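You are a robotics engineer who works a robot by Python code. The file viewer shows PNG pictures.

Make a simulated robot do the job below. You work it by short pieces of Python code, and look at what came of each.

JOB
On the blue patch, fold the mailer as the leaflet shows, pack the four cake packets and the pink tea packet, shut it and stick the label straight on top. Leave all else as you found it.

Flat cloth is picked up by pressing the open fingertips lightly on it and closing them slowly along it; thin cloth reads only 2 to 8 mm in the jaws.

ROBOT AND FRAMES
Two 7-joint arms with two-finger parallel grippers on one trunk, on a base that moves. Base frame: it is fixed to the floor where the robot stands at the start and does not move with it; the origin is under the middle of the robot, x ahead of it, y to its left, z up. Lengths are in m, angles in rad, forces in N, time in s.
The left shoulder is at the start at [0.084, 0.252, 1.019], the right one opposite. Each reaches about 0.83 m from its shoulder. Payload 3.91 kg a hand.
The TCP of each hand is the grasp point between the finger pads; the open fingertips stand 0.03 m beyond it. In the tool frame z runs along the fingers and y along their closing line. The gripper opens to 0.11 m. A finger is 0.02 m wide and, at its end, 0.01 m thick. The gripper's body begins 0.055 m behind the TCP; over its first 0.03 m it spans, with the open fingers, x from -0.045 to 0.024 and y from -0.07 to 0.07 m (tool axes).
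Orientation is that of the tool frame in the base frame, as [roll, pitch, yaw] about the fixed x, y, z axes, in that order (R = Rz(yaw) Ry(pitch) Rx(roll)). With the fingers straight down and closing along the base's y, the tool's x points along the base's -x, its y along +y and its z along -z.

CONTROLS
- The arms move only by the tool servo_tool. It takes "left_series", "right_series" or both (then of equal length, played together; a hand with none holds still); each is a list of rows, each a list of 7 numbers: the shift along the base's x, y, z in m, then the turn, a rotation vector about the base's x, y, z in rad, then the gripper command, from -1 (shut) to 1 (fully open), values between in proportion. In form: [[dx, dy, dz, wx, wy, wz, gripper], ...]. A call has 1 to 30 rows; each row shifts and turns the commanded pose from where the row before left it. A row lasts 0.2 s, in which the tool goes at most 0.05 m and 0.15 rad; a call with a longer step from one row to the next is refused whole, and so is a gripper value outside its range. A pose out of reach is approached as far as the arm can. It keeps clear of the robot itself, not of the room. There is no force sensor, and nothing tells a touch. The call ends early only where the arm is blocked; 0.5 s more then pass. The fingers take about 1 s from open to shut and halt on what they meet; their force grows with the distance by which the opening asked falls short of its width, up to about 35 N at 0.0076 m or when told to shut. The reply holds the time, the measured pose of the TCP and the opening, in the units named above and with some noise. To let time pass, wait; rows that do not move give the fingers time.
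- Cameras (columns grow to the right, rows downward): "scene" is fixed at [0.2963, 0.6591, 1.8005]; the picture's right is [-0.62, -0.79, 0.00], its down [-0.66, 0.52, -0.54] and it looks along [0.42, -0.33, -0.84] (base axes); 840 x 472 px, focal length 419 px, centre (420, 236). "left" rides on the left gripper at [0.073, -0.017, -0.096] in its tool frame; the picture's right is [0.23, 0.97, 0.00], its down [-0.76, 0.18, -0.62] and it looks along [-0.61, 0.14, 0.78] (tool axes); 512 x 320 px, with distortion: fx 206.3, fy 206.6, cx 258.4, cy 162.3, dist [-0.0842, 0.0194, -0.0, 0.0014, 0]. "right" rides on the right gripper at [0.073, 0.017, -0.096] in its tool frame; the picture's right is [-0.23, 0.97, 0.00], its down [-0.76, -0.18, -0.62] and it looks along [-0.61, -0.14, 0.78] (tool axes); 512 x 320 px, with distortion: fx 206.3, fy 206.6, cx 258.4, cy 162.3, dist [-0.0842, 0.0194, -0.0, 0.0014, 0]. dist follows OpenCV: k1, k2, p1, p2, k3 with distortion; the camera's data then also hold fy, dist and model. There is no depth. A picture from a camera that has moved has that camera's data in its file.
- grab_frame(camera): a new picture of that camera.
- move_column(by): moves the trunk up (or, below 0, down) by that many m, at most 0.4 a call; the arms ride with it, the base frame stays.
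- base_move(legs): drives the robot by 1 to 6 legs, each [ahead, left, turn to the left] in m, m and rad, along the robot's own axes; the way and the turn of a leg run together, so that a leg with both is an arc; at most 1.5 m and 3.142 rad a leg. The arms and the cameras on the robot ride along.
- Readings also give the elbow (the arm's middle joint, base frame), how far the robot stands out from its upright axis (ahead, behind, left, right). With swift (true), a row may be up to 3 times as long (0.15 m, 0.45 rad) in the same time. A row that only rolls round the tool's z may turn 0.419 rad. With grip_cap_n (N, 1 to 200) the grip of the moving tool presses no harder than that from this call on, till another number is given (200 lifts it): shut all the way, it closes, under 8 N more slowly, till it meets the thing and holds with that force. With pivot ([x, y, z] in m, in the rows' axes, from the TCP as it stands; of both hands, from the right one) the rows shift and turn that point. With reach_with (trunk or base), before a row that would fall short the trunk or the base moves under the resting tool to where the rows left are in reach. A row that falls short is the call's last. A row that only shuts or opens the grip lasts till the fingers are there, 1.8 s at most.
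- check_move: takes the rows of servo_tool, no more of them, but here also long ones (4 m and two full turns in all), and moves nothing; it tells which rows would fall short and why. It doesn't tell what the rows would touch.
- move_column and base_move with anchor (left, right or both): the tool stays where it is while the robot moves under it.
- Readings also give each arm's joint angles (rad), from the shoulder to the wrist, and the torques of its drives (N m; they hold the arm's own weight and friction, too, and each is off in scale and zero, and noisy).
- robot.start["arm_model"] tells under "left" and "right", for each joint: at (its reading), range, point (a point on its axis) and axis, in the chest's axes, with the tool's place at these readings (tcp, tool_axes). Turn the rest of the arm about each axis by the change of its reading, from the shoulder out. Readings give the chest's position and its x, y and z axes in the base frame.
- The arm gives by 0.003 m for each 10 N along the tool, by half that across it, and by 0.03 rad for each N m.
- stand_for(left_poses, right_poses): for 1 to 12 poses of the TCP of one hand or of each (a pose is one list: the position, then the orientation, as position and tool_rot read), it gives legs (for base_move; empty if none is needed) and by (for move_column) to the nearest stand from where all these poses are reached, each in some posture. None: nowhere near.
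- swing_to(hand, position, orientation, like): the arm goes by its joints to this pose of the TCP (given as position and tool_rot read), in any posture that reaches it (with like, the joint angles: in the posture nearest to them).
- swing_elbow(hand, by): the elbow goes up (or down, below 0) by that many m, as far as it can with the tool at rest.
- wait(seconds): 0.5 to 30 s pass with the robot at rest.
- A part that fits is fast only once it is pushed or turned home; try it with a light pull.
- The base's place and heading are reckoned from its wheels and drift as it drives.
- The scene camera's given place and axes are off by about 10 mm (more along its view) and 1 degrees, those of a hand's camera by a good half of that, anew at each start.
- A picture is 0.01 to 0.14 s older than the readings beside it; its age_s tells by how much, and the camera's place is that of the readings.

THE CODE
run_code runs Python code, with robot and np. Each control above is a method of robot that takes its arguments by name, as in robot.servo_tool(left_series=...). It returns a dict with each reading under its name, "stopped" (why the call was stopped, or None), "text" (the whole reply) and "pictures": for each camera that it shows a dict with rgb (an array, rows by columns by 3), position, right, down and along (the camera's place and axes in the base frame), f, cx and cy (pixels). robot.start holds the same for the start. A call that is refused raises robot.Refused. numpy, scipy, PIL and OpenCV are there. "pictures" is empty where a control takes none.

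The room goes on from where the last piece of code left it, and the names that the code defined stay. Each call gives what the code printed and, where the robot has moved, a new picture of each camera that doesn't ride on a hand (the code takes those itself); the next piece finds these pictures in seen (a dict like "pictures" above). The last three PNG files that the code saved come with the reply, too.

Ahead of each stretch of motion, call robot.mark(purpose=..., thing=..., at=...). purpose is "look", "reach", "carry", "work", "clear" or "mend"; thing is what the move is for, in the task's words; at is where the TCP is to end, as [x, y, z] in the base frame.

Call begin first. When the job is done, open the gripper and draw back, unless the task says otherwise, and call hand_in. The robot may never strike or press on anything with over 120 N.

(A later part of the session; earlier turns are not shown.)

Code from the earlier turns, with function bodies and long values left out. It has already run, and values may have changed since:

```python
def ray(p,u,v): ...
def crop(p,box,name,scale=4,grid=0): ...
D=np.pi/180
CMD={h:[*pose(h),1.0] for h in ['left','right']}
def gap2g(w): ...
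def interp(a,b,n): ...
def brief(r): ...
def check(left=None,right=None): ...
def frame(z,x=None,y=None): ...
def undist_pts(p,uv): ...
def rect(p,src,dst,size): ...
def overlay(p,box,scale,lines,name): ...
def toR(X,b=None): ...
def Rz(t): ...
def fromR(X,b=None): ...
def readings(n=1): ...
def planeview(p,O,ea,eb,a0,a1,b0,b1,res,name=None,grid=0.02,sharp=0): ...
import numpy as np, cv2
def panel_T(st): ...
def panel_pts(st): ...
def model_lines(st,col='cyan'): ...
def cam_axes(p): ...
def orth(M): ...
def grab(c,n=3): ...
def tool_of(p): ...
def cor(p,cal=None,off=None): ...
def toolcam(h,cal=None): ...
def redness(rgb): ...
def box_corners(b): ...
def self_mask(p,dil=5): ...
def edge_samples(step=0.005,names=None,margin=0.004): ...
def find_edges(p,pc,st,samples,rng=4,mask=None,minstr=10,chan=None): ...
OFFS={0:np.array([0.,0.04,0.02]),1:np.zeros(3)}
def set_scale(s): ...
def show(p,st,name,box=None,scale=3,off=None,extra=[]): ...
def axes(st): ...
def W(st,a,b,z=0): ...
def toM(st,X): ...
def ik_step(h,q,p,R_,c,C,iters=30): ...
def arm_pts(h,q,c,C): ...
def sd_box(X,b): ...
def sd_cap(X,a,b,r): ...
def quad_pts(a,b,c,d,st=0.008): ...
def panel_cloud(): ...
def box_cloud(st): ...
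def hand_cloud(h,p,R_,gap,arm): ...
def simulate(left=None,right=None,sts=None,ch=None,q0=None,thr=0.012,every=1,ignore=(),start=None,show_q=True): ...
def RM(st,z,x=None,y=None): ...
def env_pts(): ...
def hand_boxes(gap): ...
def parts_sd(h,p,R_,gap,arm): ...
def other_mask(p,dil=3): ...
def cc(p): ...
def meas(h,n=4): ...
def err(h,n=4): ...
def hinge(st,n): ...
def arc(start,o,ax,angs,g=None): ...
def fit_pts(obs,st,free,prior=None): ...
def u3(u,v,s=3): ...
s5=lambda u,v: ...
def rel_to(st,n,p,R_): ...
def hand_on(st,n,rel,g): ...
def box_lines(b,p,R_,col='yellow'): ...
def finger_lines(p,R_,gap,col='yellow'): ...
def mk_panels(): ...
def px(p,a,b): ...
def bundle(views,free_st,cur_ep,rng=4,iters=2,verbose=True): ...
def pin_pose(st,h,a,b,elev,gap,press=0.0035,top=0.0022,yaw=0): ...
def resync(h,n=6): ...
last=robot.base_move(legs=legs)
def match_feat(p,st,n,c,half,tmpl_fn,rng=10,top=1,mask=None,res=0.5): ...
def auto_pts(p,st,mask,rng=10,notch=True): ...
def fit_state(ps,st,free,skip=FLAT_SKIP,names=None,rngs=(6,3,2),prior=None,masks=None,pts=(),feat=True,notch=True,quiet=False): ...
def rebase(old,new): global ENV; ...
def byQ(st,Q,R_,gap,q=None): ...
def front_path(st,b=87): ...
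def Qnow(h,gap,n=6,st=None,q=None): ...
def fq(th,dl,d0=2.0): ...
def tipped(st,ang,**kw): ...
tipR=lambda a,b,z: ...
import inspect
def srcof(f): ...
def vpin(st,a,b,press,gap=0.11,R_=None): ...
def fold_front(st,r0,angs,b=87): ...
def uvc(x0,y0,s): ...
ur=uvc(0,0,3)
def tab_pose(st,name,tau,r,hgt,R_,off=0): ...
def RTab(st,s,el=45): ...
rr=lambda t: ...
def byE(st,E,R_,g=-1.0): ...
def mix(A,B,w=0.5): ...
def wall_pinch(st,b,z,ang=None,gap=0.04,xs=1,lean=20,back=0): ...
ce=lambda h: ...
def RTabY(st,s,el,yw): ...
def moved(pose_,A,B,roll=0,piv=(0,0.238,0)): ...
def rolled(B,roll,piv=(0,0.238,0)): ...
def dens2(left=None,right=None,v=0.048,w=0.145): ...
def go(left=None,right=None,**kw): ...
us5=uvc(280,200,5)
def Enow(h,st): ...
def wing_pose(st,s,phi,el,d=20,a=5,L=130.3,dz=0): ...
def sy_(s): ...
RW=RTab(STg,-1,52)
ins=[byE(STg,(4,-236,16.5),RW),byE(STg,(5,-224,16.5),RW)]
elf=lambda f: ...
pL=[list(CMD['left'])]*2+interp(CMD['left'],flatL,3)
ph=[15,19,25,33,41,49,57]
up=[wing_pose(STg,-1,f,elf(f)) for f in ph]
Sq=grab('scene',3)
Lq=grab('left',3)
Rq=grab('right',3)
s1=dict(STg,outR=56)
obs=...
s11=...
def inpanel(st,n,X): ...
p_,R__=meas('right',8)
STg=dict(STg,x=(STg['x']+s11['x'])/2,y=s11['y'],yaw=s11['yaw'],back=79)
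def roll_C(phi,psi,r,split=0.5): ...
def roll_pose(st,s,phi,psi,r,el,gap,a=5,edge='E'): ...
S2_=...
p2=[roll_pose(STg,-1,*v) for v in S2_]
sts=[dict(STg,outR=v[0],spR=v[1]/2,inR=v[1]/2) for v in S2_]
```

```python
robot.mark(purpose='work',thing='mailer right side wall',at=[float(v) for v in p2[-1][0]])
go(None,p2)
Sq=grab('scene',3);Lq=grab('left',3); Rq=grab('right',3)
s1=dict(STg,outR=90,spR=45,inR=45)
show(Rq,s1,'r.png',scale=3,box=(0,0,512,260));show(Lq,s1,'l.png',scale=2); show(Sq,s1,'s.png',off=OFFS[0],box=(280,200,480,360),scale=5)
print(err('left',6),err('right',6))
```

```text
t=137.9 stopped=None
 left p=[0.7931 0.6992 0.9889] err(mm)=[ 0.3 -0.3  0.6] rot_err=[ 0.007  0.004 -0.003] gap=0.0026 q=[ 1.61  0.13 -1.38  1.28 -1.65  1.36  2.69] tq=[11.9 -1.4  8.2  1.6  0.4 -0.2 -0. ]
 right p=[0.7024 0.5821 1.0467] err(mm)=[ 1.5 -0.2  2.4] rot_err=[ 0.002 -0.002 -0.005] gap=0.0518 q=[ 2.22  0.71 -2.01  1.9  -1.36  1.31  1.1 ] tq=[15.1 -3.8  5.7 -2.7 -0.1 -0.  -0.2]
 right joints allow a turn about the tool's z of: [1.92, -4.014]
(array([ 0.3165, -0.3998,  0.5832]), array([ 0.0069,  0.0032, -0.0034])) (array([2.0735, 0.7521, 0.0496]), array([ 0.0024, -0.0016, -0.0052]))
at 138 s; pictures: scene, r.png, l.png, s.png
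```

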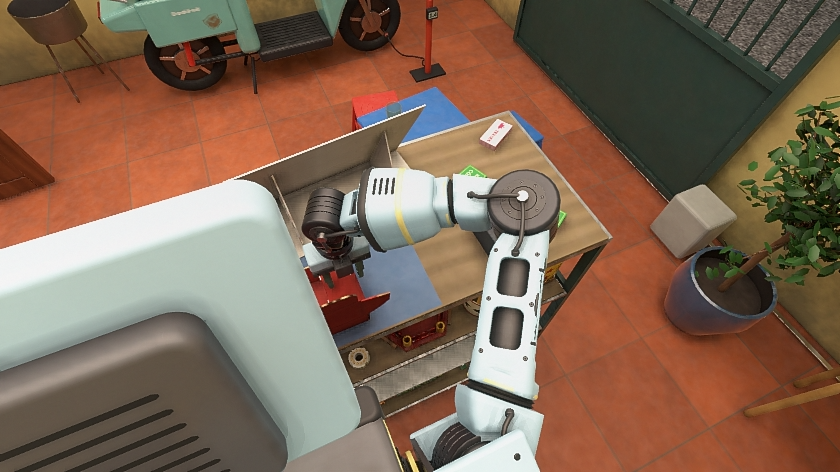

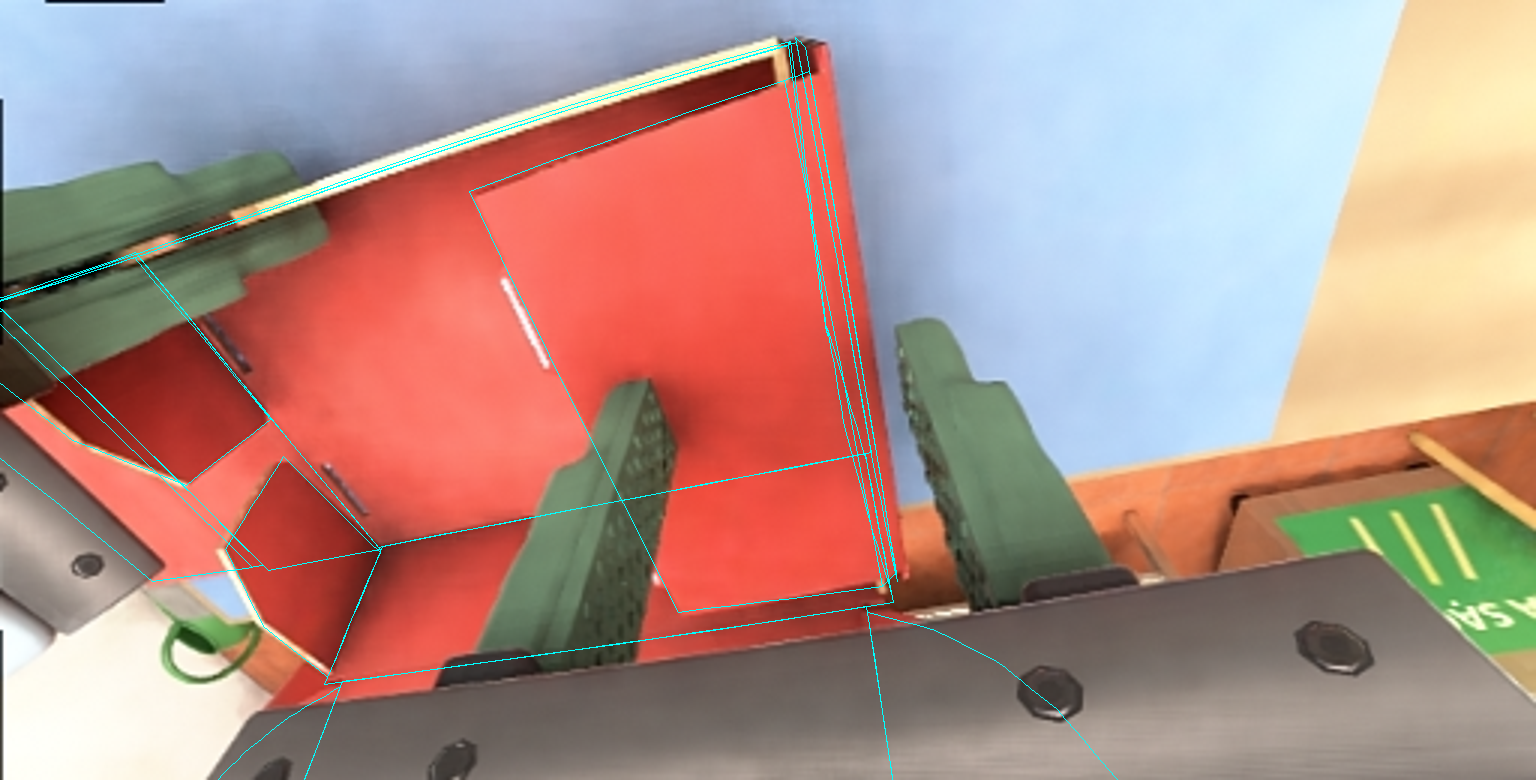

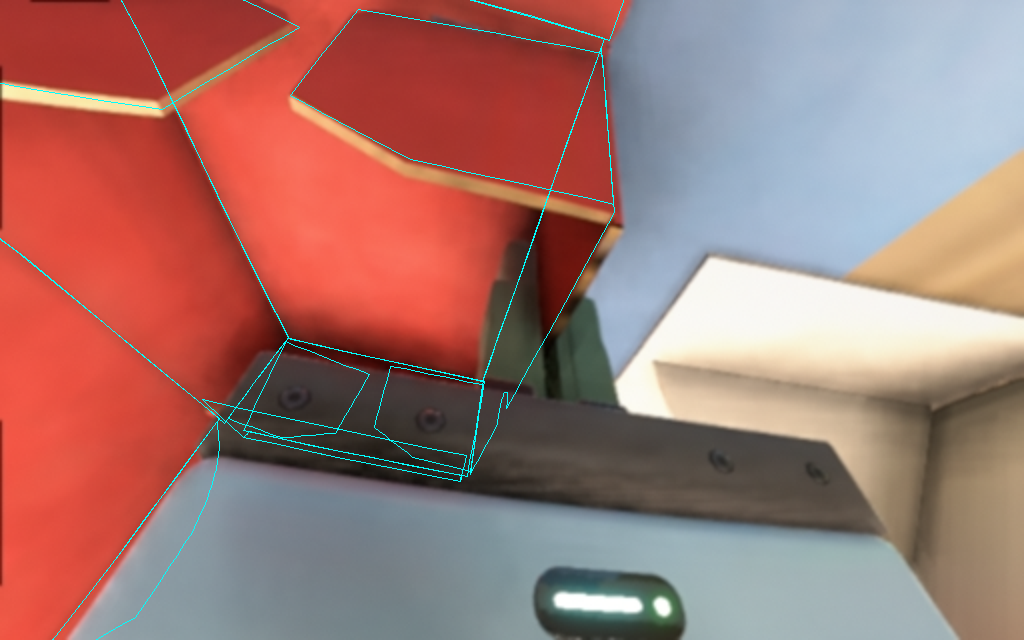

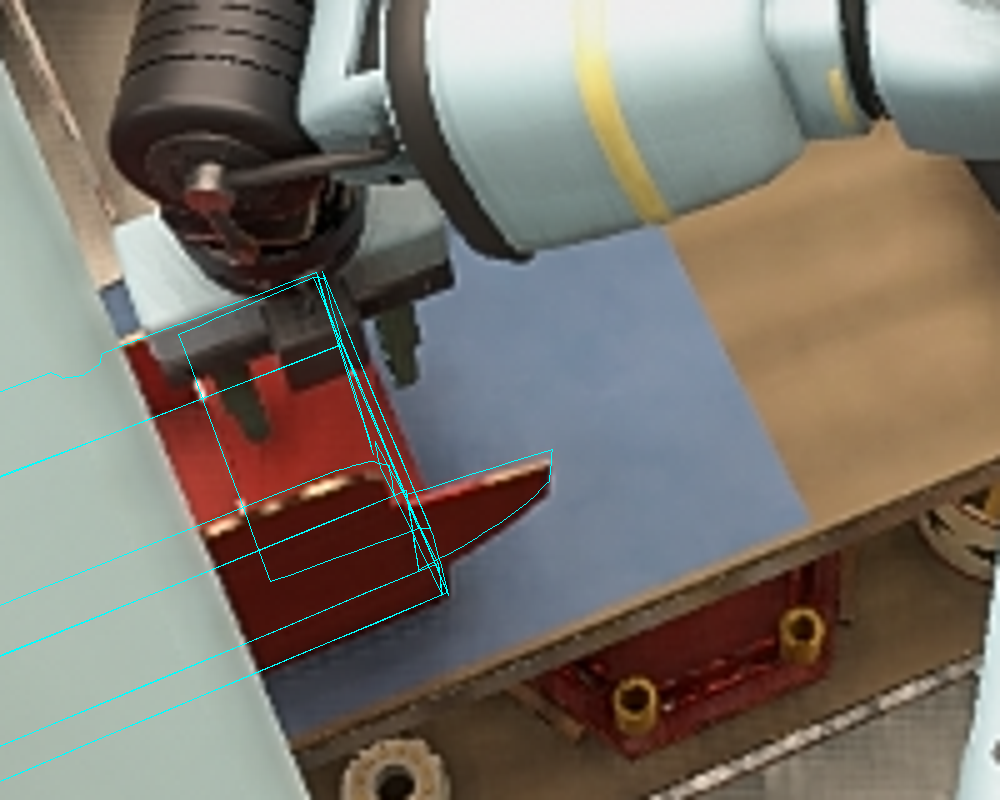

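```python
S3_=[(90,103,40.5,90,52),(90,116,43,90,52),(90,129,44.5,90,46),(90,141,45,90,38.5),(90,153,45,90,30),(90,165,45,90,21)]
p3=[roll_pose(STg,-1,*v,edge='P') for v in S3_]
for v,w in zip(S3_,p3): print(v,np.round(roll_C(*v[:3]),1),round(roll_C(*v[:3])[0]+v[4],1),np.round(toM(STg,w[0])*1000,1))
sts=[dict(STg,outR=v[0],spR=v[1]/2,inR=v[1]/2) for v in S3_]
q=simulate(None,p3,sts,thr=0.02);print(check(None,p3))
robot.mark(purpose='work',thing='mailer right inner wall',at=[float(v) for v in p3[-1][0]])
go(None,p3)
Sq=grab('scene',3);Lq=grab('left',3); Rq=grab('right',3)
s1=sts[-1]
show(Rq,s1,'r.png',scale=3,box=(0,0,512,260));show(Lq,s1,'l.png',scale=2); crop(Rq,(130,0,400,230),'r2.png',5)
print(err('left',6),err('right',6))
```

```text
(90, 103, 40.5, 90, 52) [63.  60.4] 115.0 [  5.  -89.   90.4]
(90, 116, 43, 90, 52) [63.1 50. ] 115.1 [  5.  -89.1  80. ]
(90, 129, 44.5, 90, 46) [66.6 40.1] 112.6 [  5.  -89.6  70.1]
(90, 141, 45, 90, 38.5) [72.5 32.4] 111.0 [  5.  -91.7  62.4]
(90, 153, 45, 90, 30) [80.1 26.4] 110.1 [  5.  -95.1  56.4]
(90, 165, 45, 90, 21) [88.6 22.2] 109.6 [  5.  -99.1  52.2]
   ('left', 'fingers', 'base') 11.5 mm @0
   ('left', 'fingers', 'front') -0.4 mm @0
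   ('left', 'fingers', 'table') 13.0 mm @0
   ('right', 'fingers', 'btR') 8.9 mm @5
   ('right', 'fingers', 'ftR') 7.9 mm @5
   ('right', 'fingers', 'inR') 1.2 mm @0
   ('right', 'fingers', 'outR') 2.0 mm @5
   ('right', 'fingers', 'spR') 2.0 mm @5
right q end [ 2.14  0.72 -2.06  1.91 -1.45  1.22  1.11] margin [0.77 1.1  0.5  0.6  1.41 0.72 1.88] elbow [-0.143 -0.205  0.344]
every row is in reach
t=139.6 stopped=None
 left p=[0.7928 0.6995 0.9889] err(mm)=[0.  0.  0.6] rot_err=[ 0.004 -0.002 -0.   ] gap=0.0026 q=[ 1.61  0.13 -1.38  1.28 -1.66  1.36  2.68] tq=[11.6 -1.   7.1  2.8  1.1  0.1  0.1]
 right p=[0.7011 0.5756 1.0089] err(mm)=[ 2.3  2.1 12.5] rot_err=[ 0.01  -0.002 -0.002] gap=0.0248 q=[ 2.14  0.72 -2.04  1.9  -1.43  1.24  1.09] tq=[ 6.4 -3.3 -0.2 -2.5 -1.  -0.6 -0.2]
 right joints allow a turn about the tool's z of: [1.92, -4.014]
(array([1.0235, 0.5698, 1.3857]), array([ 0.0054, -0.002 ,  0.0001])) (array([ 3.0698,  1.8945, 11.9302]), array([ 0.0113, -0.0045,  0.0015]))
at 140 s; pictures: scene, r.png, l.png, r2.png
```

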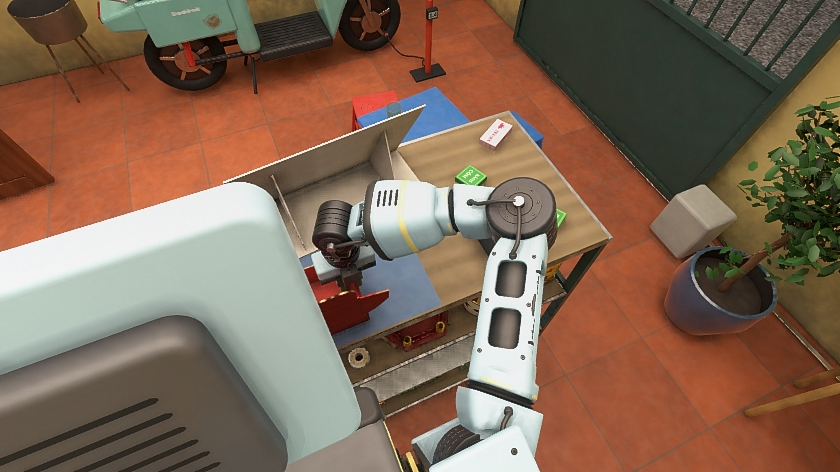

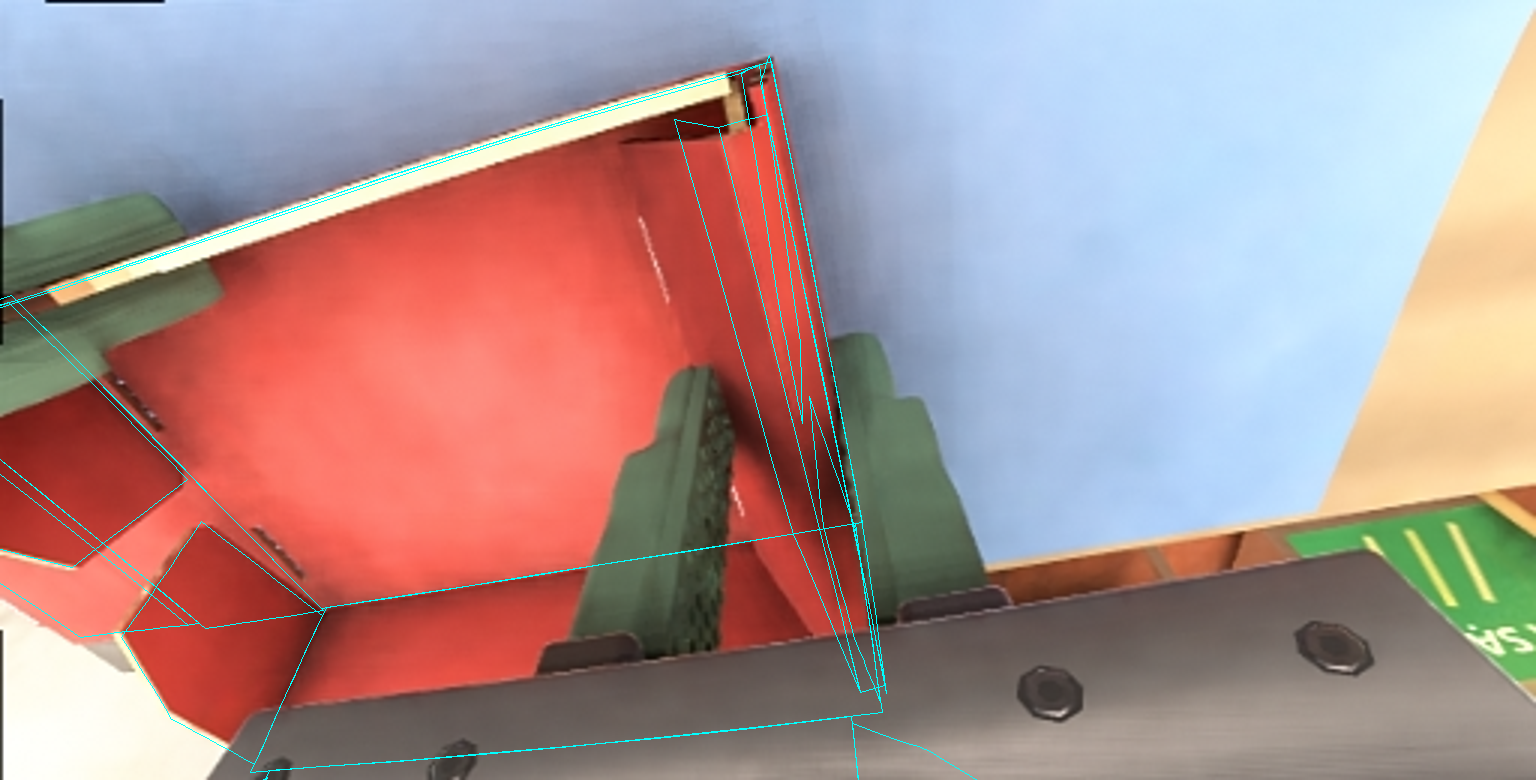

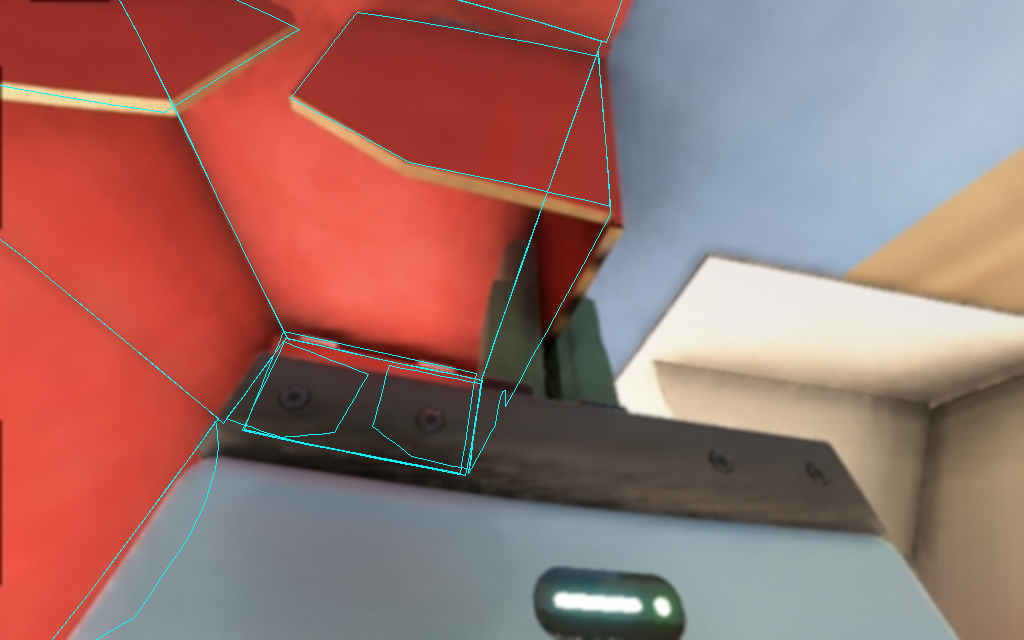

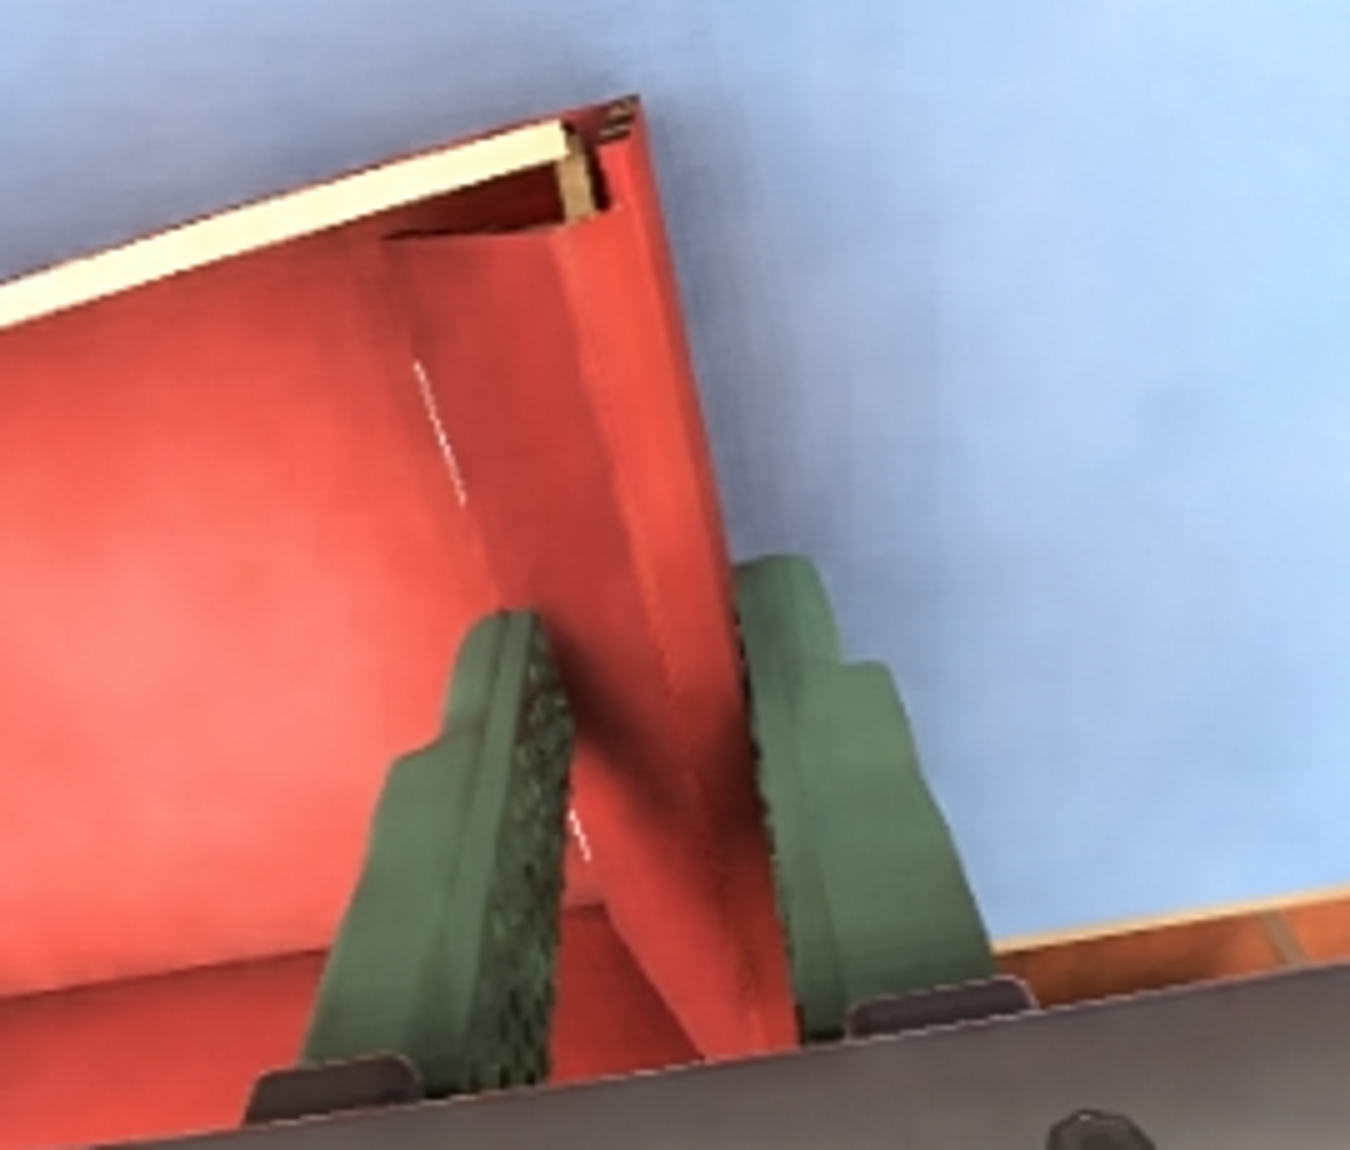

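```python
z5=uvc(130,0,5)
obs=[(Rq,'inR',(61.3,-242,-1.1),z5(385,238)),(Rq,'inR',(-61.3,-242,-1.1),z5(607,905)),(Rq,'inR',(64.3,-180.5,-1.1),z5(552,232)),(Rq,'outR',(68,-174,-1.1),z5(638,96)),
(Rq,'front',(130.3,-107.2,-1.1),z5(562,121)),(Rq,'btL',(-112,169.5),ur(120,633)),(Rq,'ftL',(112,169.5),ur(74,566)),(Rq,'base',(-66.7,107.2),ur(322,609)),(Rq,'base',(35.5,103.3),ur(139,404)),(Rq,'base',(-35.5,103.3),ur(277,553))]
s12=fit_state([Rq],dict(STg,outR=89,spR=75,inR=75),['x','y','yaw','zz','front','back','outR','spR','inR'],names=['front'],feat=False,pts=obs,rngs=(0,),prior={'front':2,'zz':0.001,'x':0.002,'y':0.002,'yaw':0.01})
show(Rq,s12,'r.png',scale=5,box=(130,0,400,230))
T=panel_T(dict(s12,z=s12['zz']))
for n,b_ in [('outR',-171.1),('spR',-177.5),('inR',-238),('inR',-241)]: print(n,np.round(toM(s12,T[n][0]@np.array([0,b_,0])/1000+T[n][1])*1000,1))
p_,R__=meas('right',8);g_=last['right_opening'] if 'right_opening' in last else None
print([k for k in last if 'right' in k])
for sg in [1,-1]: print(np.round(toM(s12,p_+R__@np.array([0,sg*0.0124,0.03]))*1000,1),inpanel(s12,'inR',p_+R__@np.array([0,sg*0.0124,0.03])))
crop(Lq,(90,140,270,220),'l.png',8)
```

```text
fit [] pts [-0.5 -0.8  1.1  0.9 -0.7 -2.6  0.6  9.1 -0.1  0.3  0.7 -0.  -0.3  0.7  1.1 -0.2 -4.2 -3.7  1.   0. ] 
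   x=0.7162±0.0002, y=0.6730±0.0003, yaw=-0.2295±0.0018, zz=0.9435±0.0004, front=87.5±0.3, back=80.1±0.5, outR=88.0±0.3, spR=105.5±7.9, inR=49.4±8.3
  centre in F0 [  1.8 144.9  -0.7] yaw 0.85
outR [   0.  -109.8   63.7]
spR [   0.  -103.5   62.1]
inR [  0.  -76.1   8.2]
inR [  0.  -74.7   5.5]
['right_position', 'right_tool_rot', 'right_finger_gap', 'right_joint angles', 'right_joint torques', 'right_elbow', "right joints allow a turn about the tool's z of"]
[   8.4 -110.3   33.9] [   8.4 -199.5   18.8]
[  8.3 -85.5  34.2] [   8.3 -210.5   -3.5]
at 140 s; pictures: r.png, l.png
```

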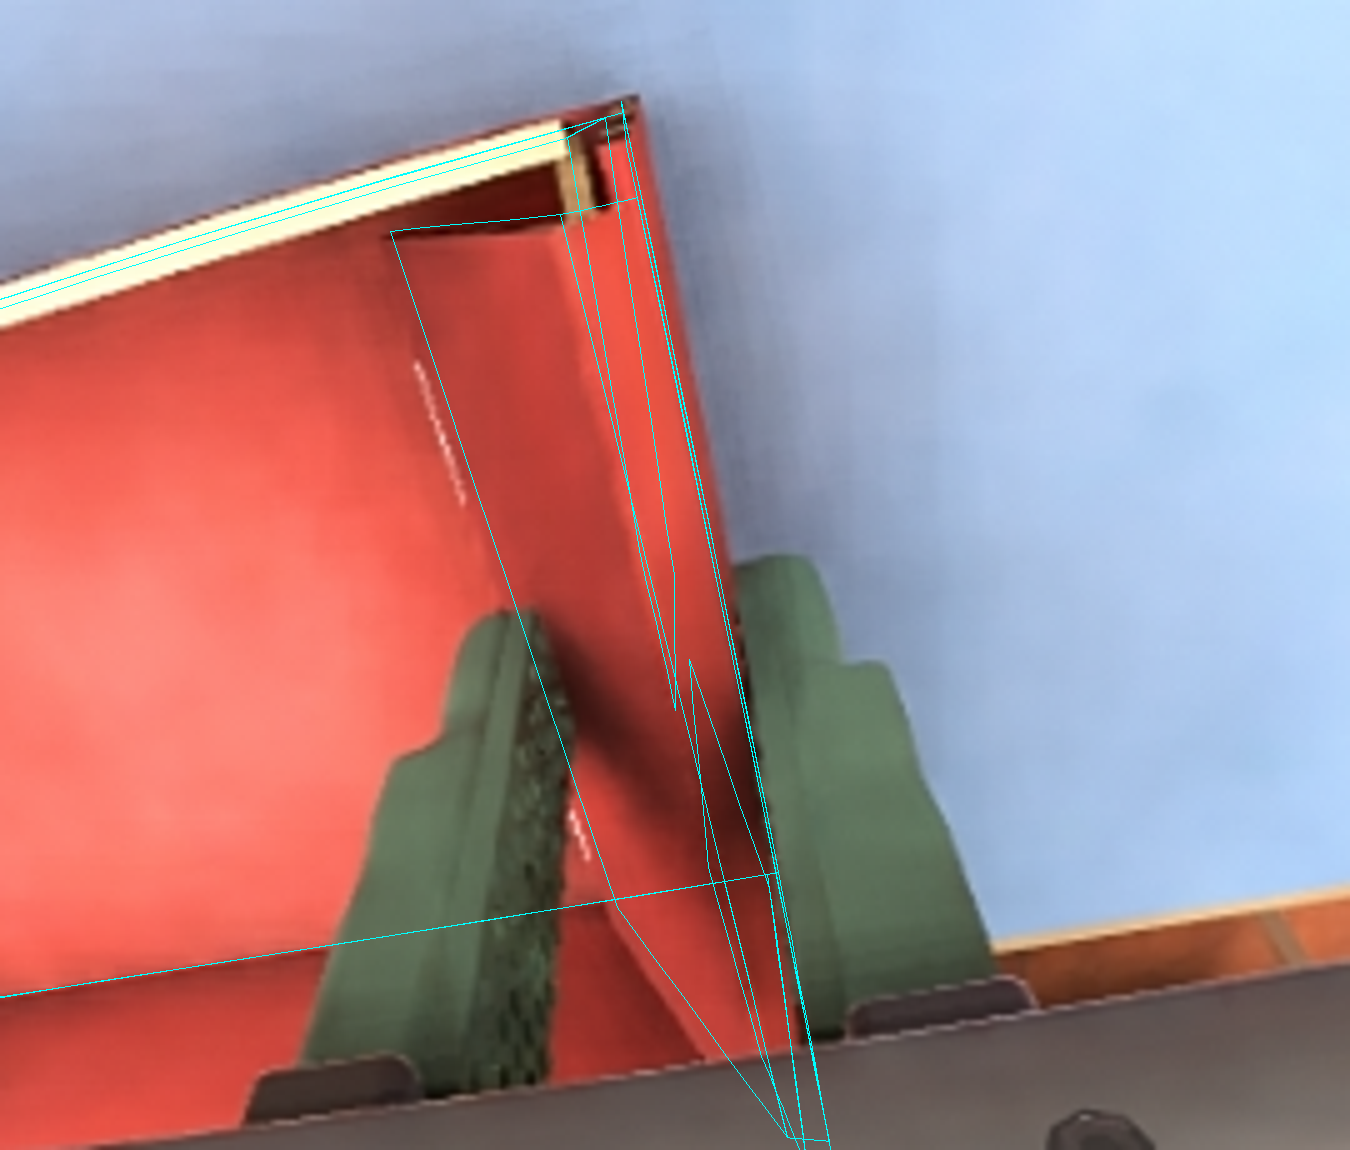

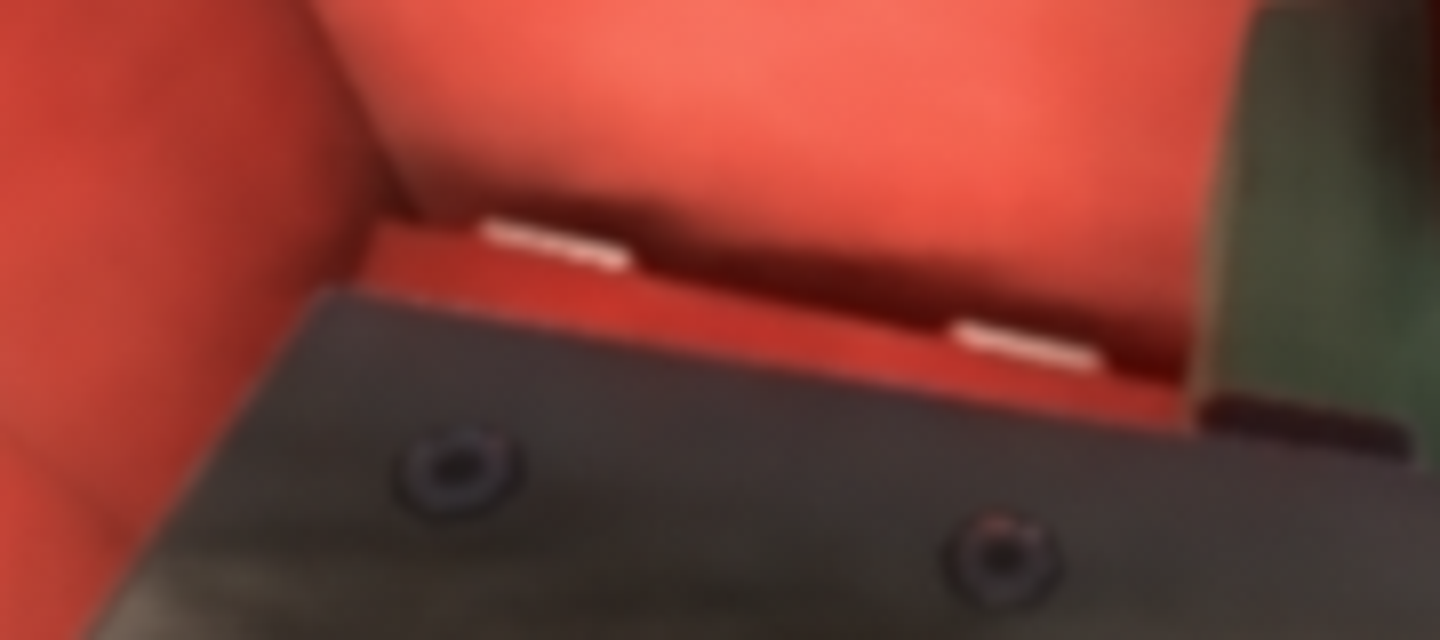

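```python
l8=uvc(90,140,8)
def tri2(obs):
    A=np.zeros((3,3));b=np.zeros(3);L_=[]
    for p,uv in obs:
        pc=cc(p);d=ray(pc,*uv) if len(inspect.signature(ray).parameters)==3 else ray(pc,uv)
        d=np.array(d).ravel()[-3:];d=d/np.linalg.norm(d);o=np.array(pc['position']);M_=np.eye(3)-np.outer(d,d);A+=M_;b+=M_@o;L_.append((o,M_))
    X=np.linalg.solve(A,b);return X,[round(1000*float(np.linalg.norm(M_@(X-o))),1) for o,M_ in L_]
for l_,r_ in [((385,220),(607,905)),((482,226),(589,860)),((952,328),(465,502)),((1100,362),(416,362))]:
    X,e=tri2([(Lq,l8(*l_)),(Rq,z5(*r_))]);print(np.round(toM(s12,X)*1000,1),e)
print(last['right_joint torques'],last['right_finger_gap'])
```

```text
[-55.8 -75.6  14.5] [1.6, 1.6]
[-43.4 -75.2  13.3] [0.2, 0.2]
[ 25.6 -75.3  13.4] [0.1, 0.1]
[ 46.6 -75.3  14. ] [1.3, 1.3]
[6.41, -3.27, -0.19, -2.47, -1.0, -0.6, -0.18] 0.0248
at 140 s; pictures: none, as the robot has not moved
```

```python
RVr=CMD['right'][1]
def vpose(st,s,beta_out,gap,z,a=5,R_=None): 
    return [W(st,a/1000,s*(beta_out-gap/2)/1000,z/1000),RTab(st,s,90) if R_ is None else R_,gap2g(gap/1000)]
p4=[vpose(STg,-1,109.6,21,59),vpose(STg,-1,109.5,16,59),vpose(STg,-1,109.3,12,58)]
p4.append(p4[-1])
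robot.mark(purpose='work',thing='mailer right inner wall',at=[float(v) for v in p4[-1][0]])
go(None,p4)
Lq=grab('left',3); Rq=grab('right',3)
crop(Rq,(130,0,400,230),'r2.png',5);crop(Lq,(90,140,270,220),'l.png',8)
print(err('left',6),err('right',6))
```

```text
t=141.6 stopped=None
 left p=[0.7929 0.6993 0.9889] err(mm)=[ 0.1 -0.2  0.6] rot_err=[0.006 0.002 0.001] gap=0.0026 q=[ 1.61  0.13 -1.38  1.28 -1.65  1.36  2.69] tq=[11.6 -1.1  8.7  1.7  0.6 -0.3 -0.1]
 right p=[0.7004 0.5712 1.0079] err(mm)=[2.5 1.7 5.7] rot_err=[ 0.008 -0.002 -0.001] gap=0.0165 q=[ 2.16  0.73 -2.06  1.9  -1.43  1.23  1.09] tq=[12.8 -3.9  4.1 -2.7 -0.5  0.  -0.1]
 right joints allow a turn about the tool's z of: [1.92, -4.014]
(array([1.0724, 0.4037, 1.454 ]), array([0.006 , 0.0012, 0.0007])) (array([2.3787, 2.3762, 5.4148]), array([ 0.008 , -0.0038,  0.0037]))
at 142 s; pictures: scene, r2.png, l.png
```

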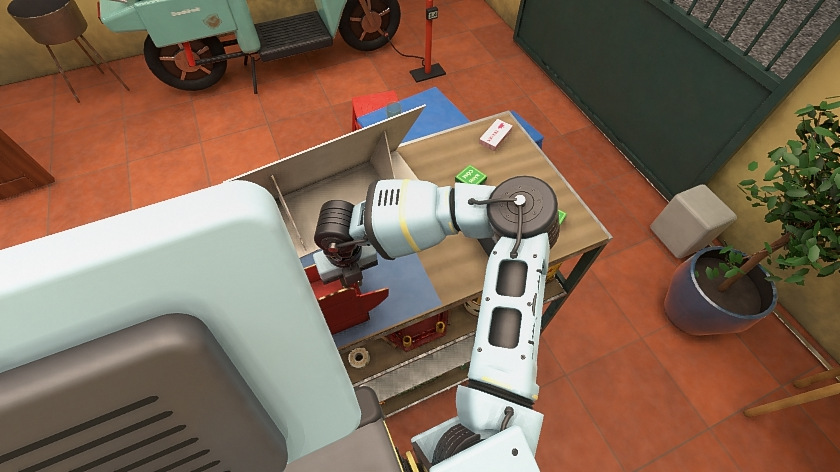

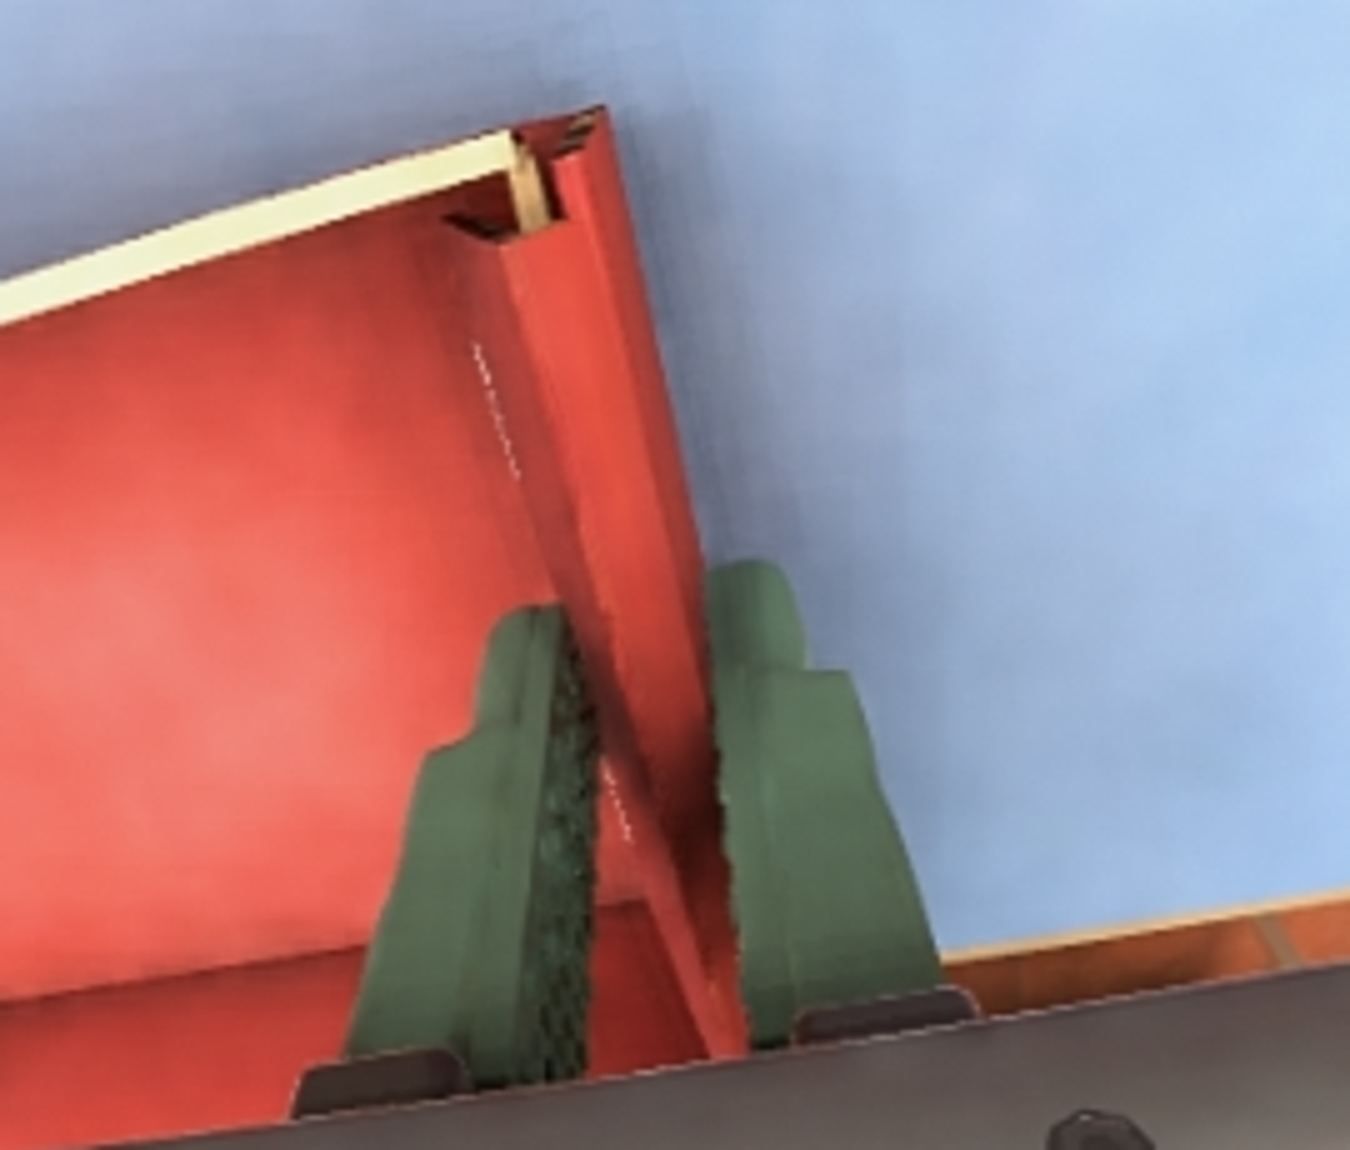

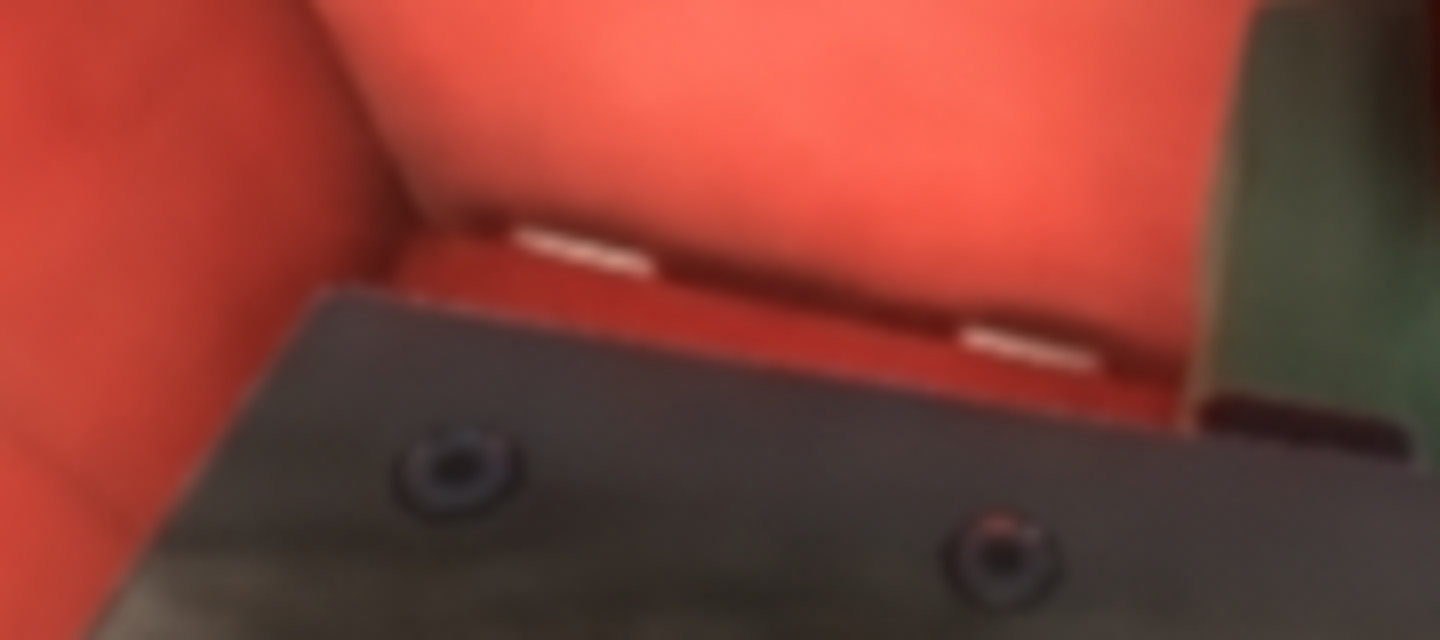

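```python
w=vpose(STg,-1,109.3,8.6,59)
p5=[[w[0],w[1],gap2g(0.007)],[w[0],w[1],gap2g(0.002)],[w[0],w[1],gap2g(0.002)]]
robot.mark(purpose='work',thing='mailer right inner wall',at=[float(v) for v in p5[-1][0]])
go(None,p5)
Lq=grab('left',3); Rq=grab('right',3)
crop(Rq,(130,0,400,230),'r2.png',5);crop(Lq,(90,140,270,220),'l.png',8)
print(err('left',6),err('right',6))
```

```text
t=142.4 stopped=None
 left p=[0.7929 0.6993 0.9889] err(mm)=[ 0.1 -0.2  0.6] rot_err=[0.006 0.002 0.001] gap=0.0026 q=[ 1.61  0.13 -1.38  1.28 -1.65  1.36  2.69] tq=[12.6 -0.4  8.1  2.1  0.2 -0.3 -0. ]
 right p=[0.7001 0.5676 1.0067] err(mm)=[ 2.6 -0.2  3.5] rot_err=[ 0.003 -0.003  0.001] gap=0.0086 q=[ 2.16  0.73 -2.06  1.9  -1.43  1.24  1.08] tq=[13.4 -4.4  4.6 -1.8  0.3  0.  -0.1]
 right joints allow a turn about the tool's z of: [1.92, -4.014]
(array([1.0469, 0.4045, 1.4561]), array([0.006 , 0.0013, 0.0006])) (array([2.6275, 0.802 , 3.4956]), array([ 0.0023, -0.0012,  0.0005]))
at 143 s; pictures: scene, r2.png, l.png
```

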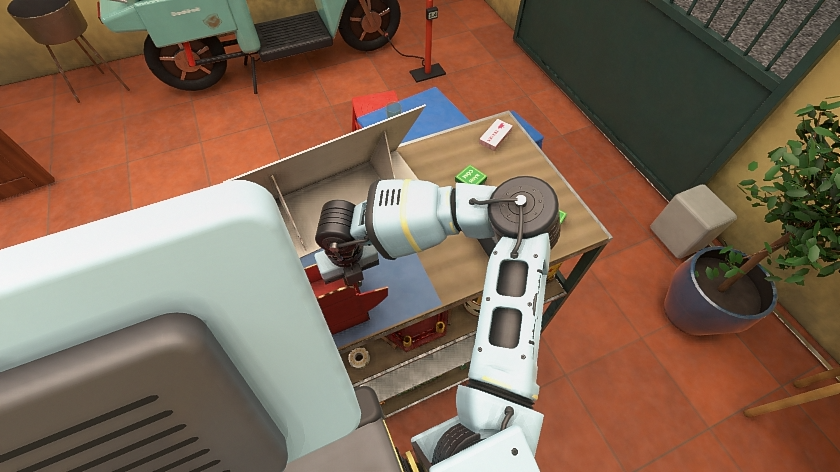

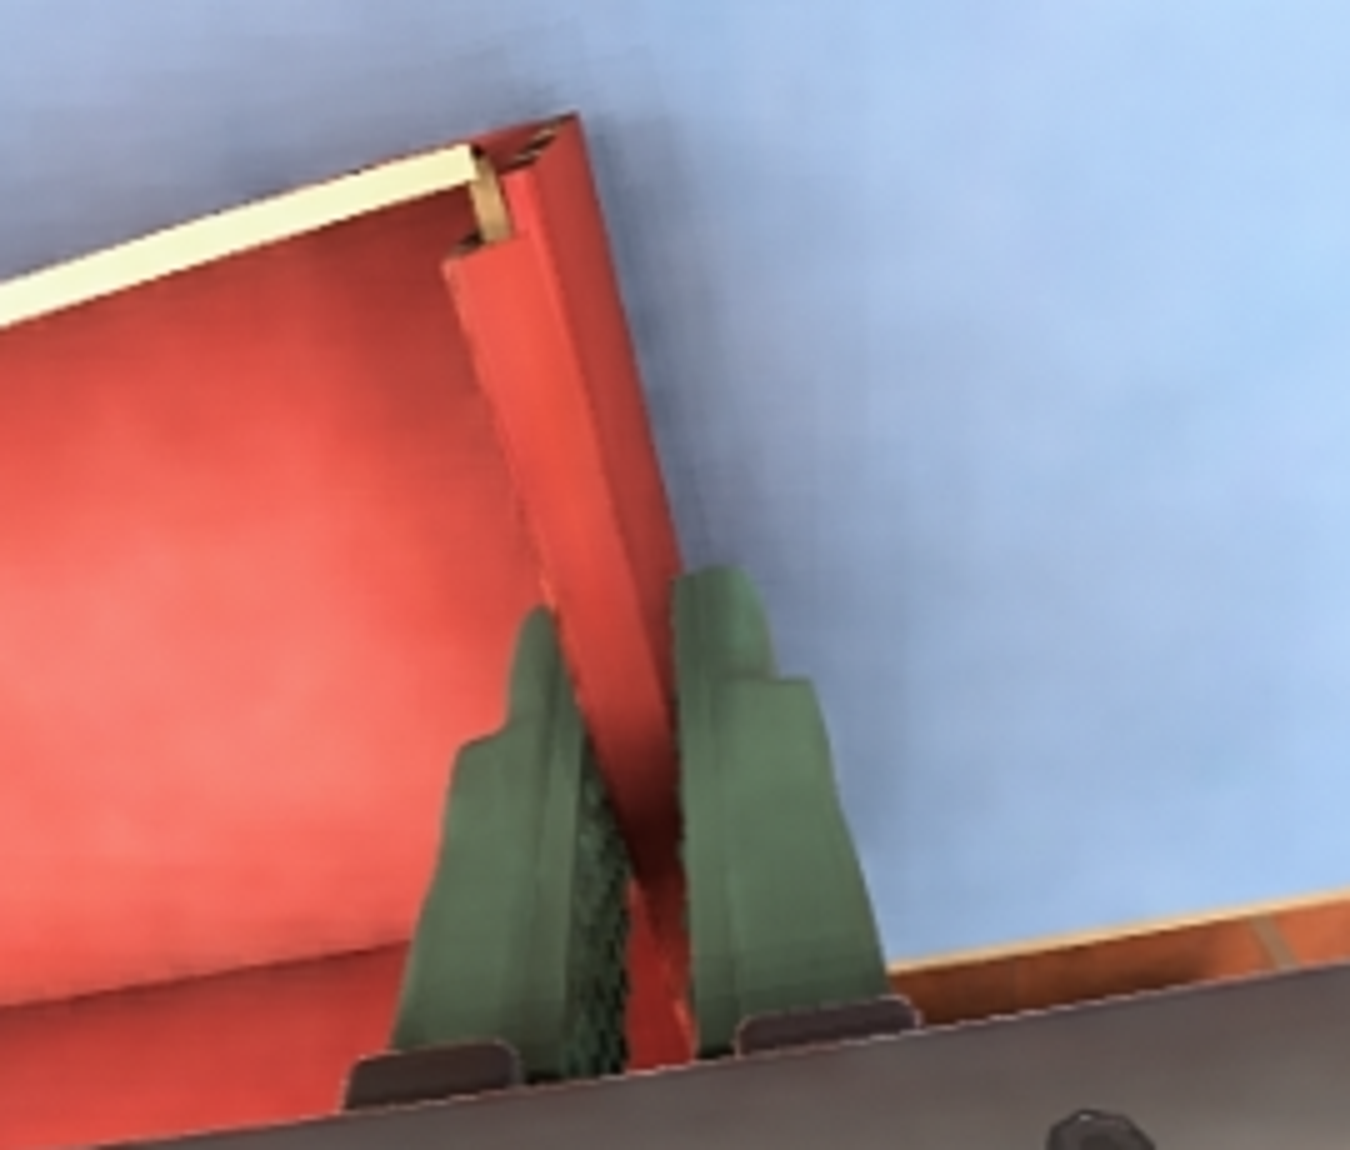

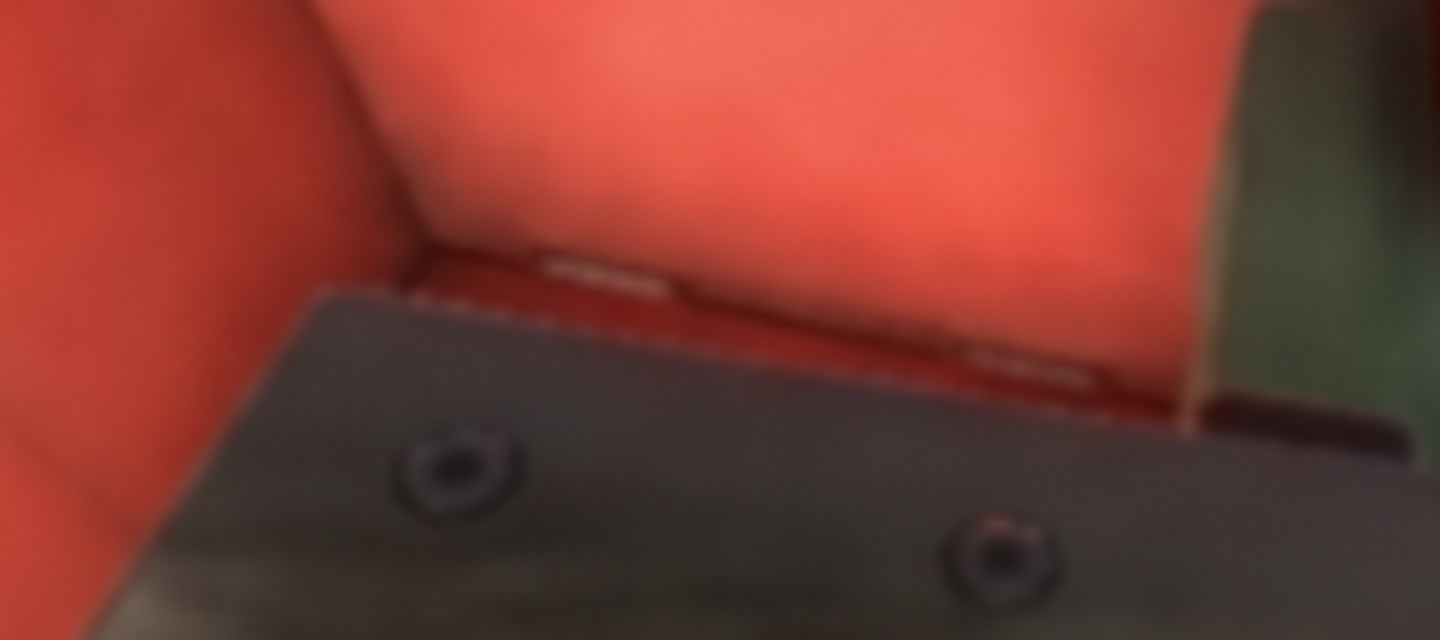

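```python
w=vpose(STg,-1,109.3,8.6,60.5)
p6=[[w[0],w[1],gap2g(0.020)]]
robot.mark(purpose='work',thing='mailer right inner wall (try the lock)',at=[float(v) for v in w[0]])
go(None,p6)
Lq=grab('left',3); Rq=grab('right',3)
crop(Rq,(130,0,400,230),'r2.png',5);crop(Lq,(90,140,270,220),'l.png',8)
print(err('left',6),err('right',6))
```

```text
t=143.2 stopped=None
 left p=[0.7928 0.6991 0.9889] err(mm)=[ 0.  -0.4  0.6] rot_err=[ 0.006  0.005 -0.004] gap=0.0026 q=[ 1.61  0.13 -1.38  1.28 -1.65  1.36  2.69] tq=[12.2 -0.9  8.3  1.9  0.1 -0.2 -0. ]
 right p=[0.6988 0.5676 1.006 ] err(mm)=[ 1.3 -0.2  1.3] rot_err=[ 0.001 -0.002  0.001] gap=0.0206 q=[ 2.16  0.74 -2.06  1.91 -1.43  1.24  1.09] tq=[16.6 -3.4  6.  -2.4 -0.2  0.2 -0.2]
 right joints allow a turn about the tool's z of: [1.92, -4.014]
(array([ 0.675 , -0.2961,  1.5598]), array([ 0.0043,  0.0043, -0.0011])) (array([ 2.0789,  0.8822, -0.0122]), array([ 0.0015, -0.0009,  0.0012]))
at 143 s; pictures: scene, r2.png, l.png
```

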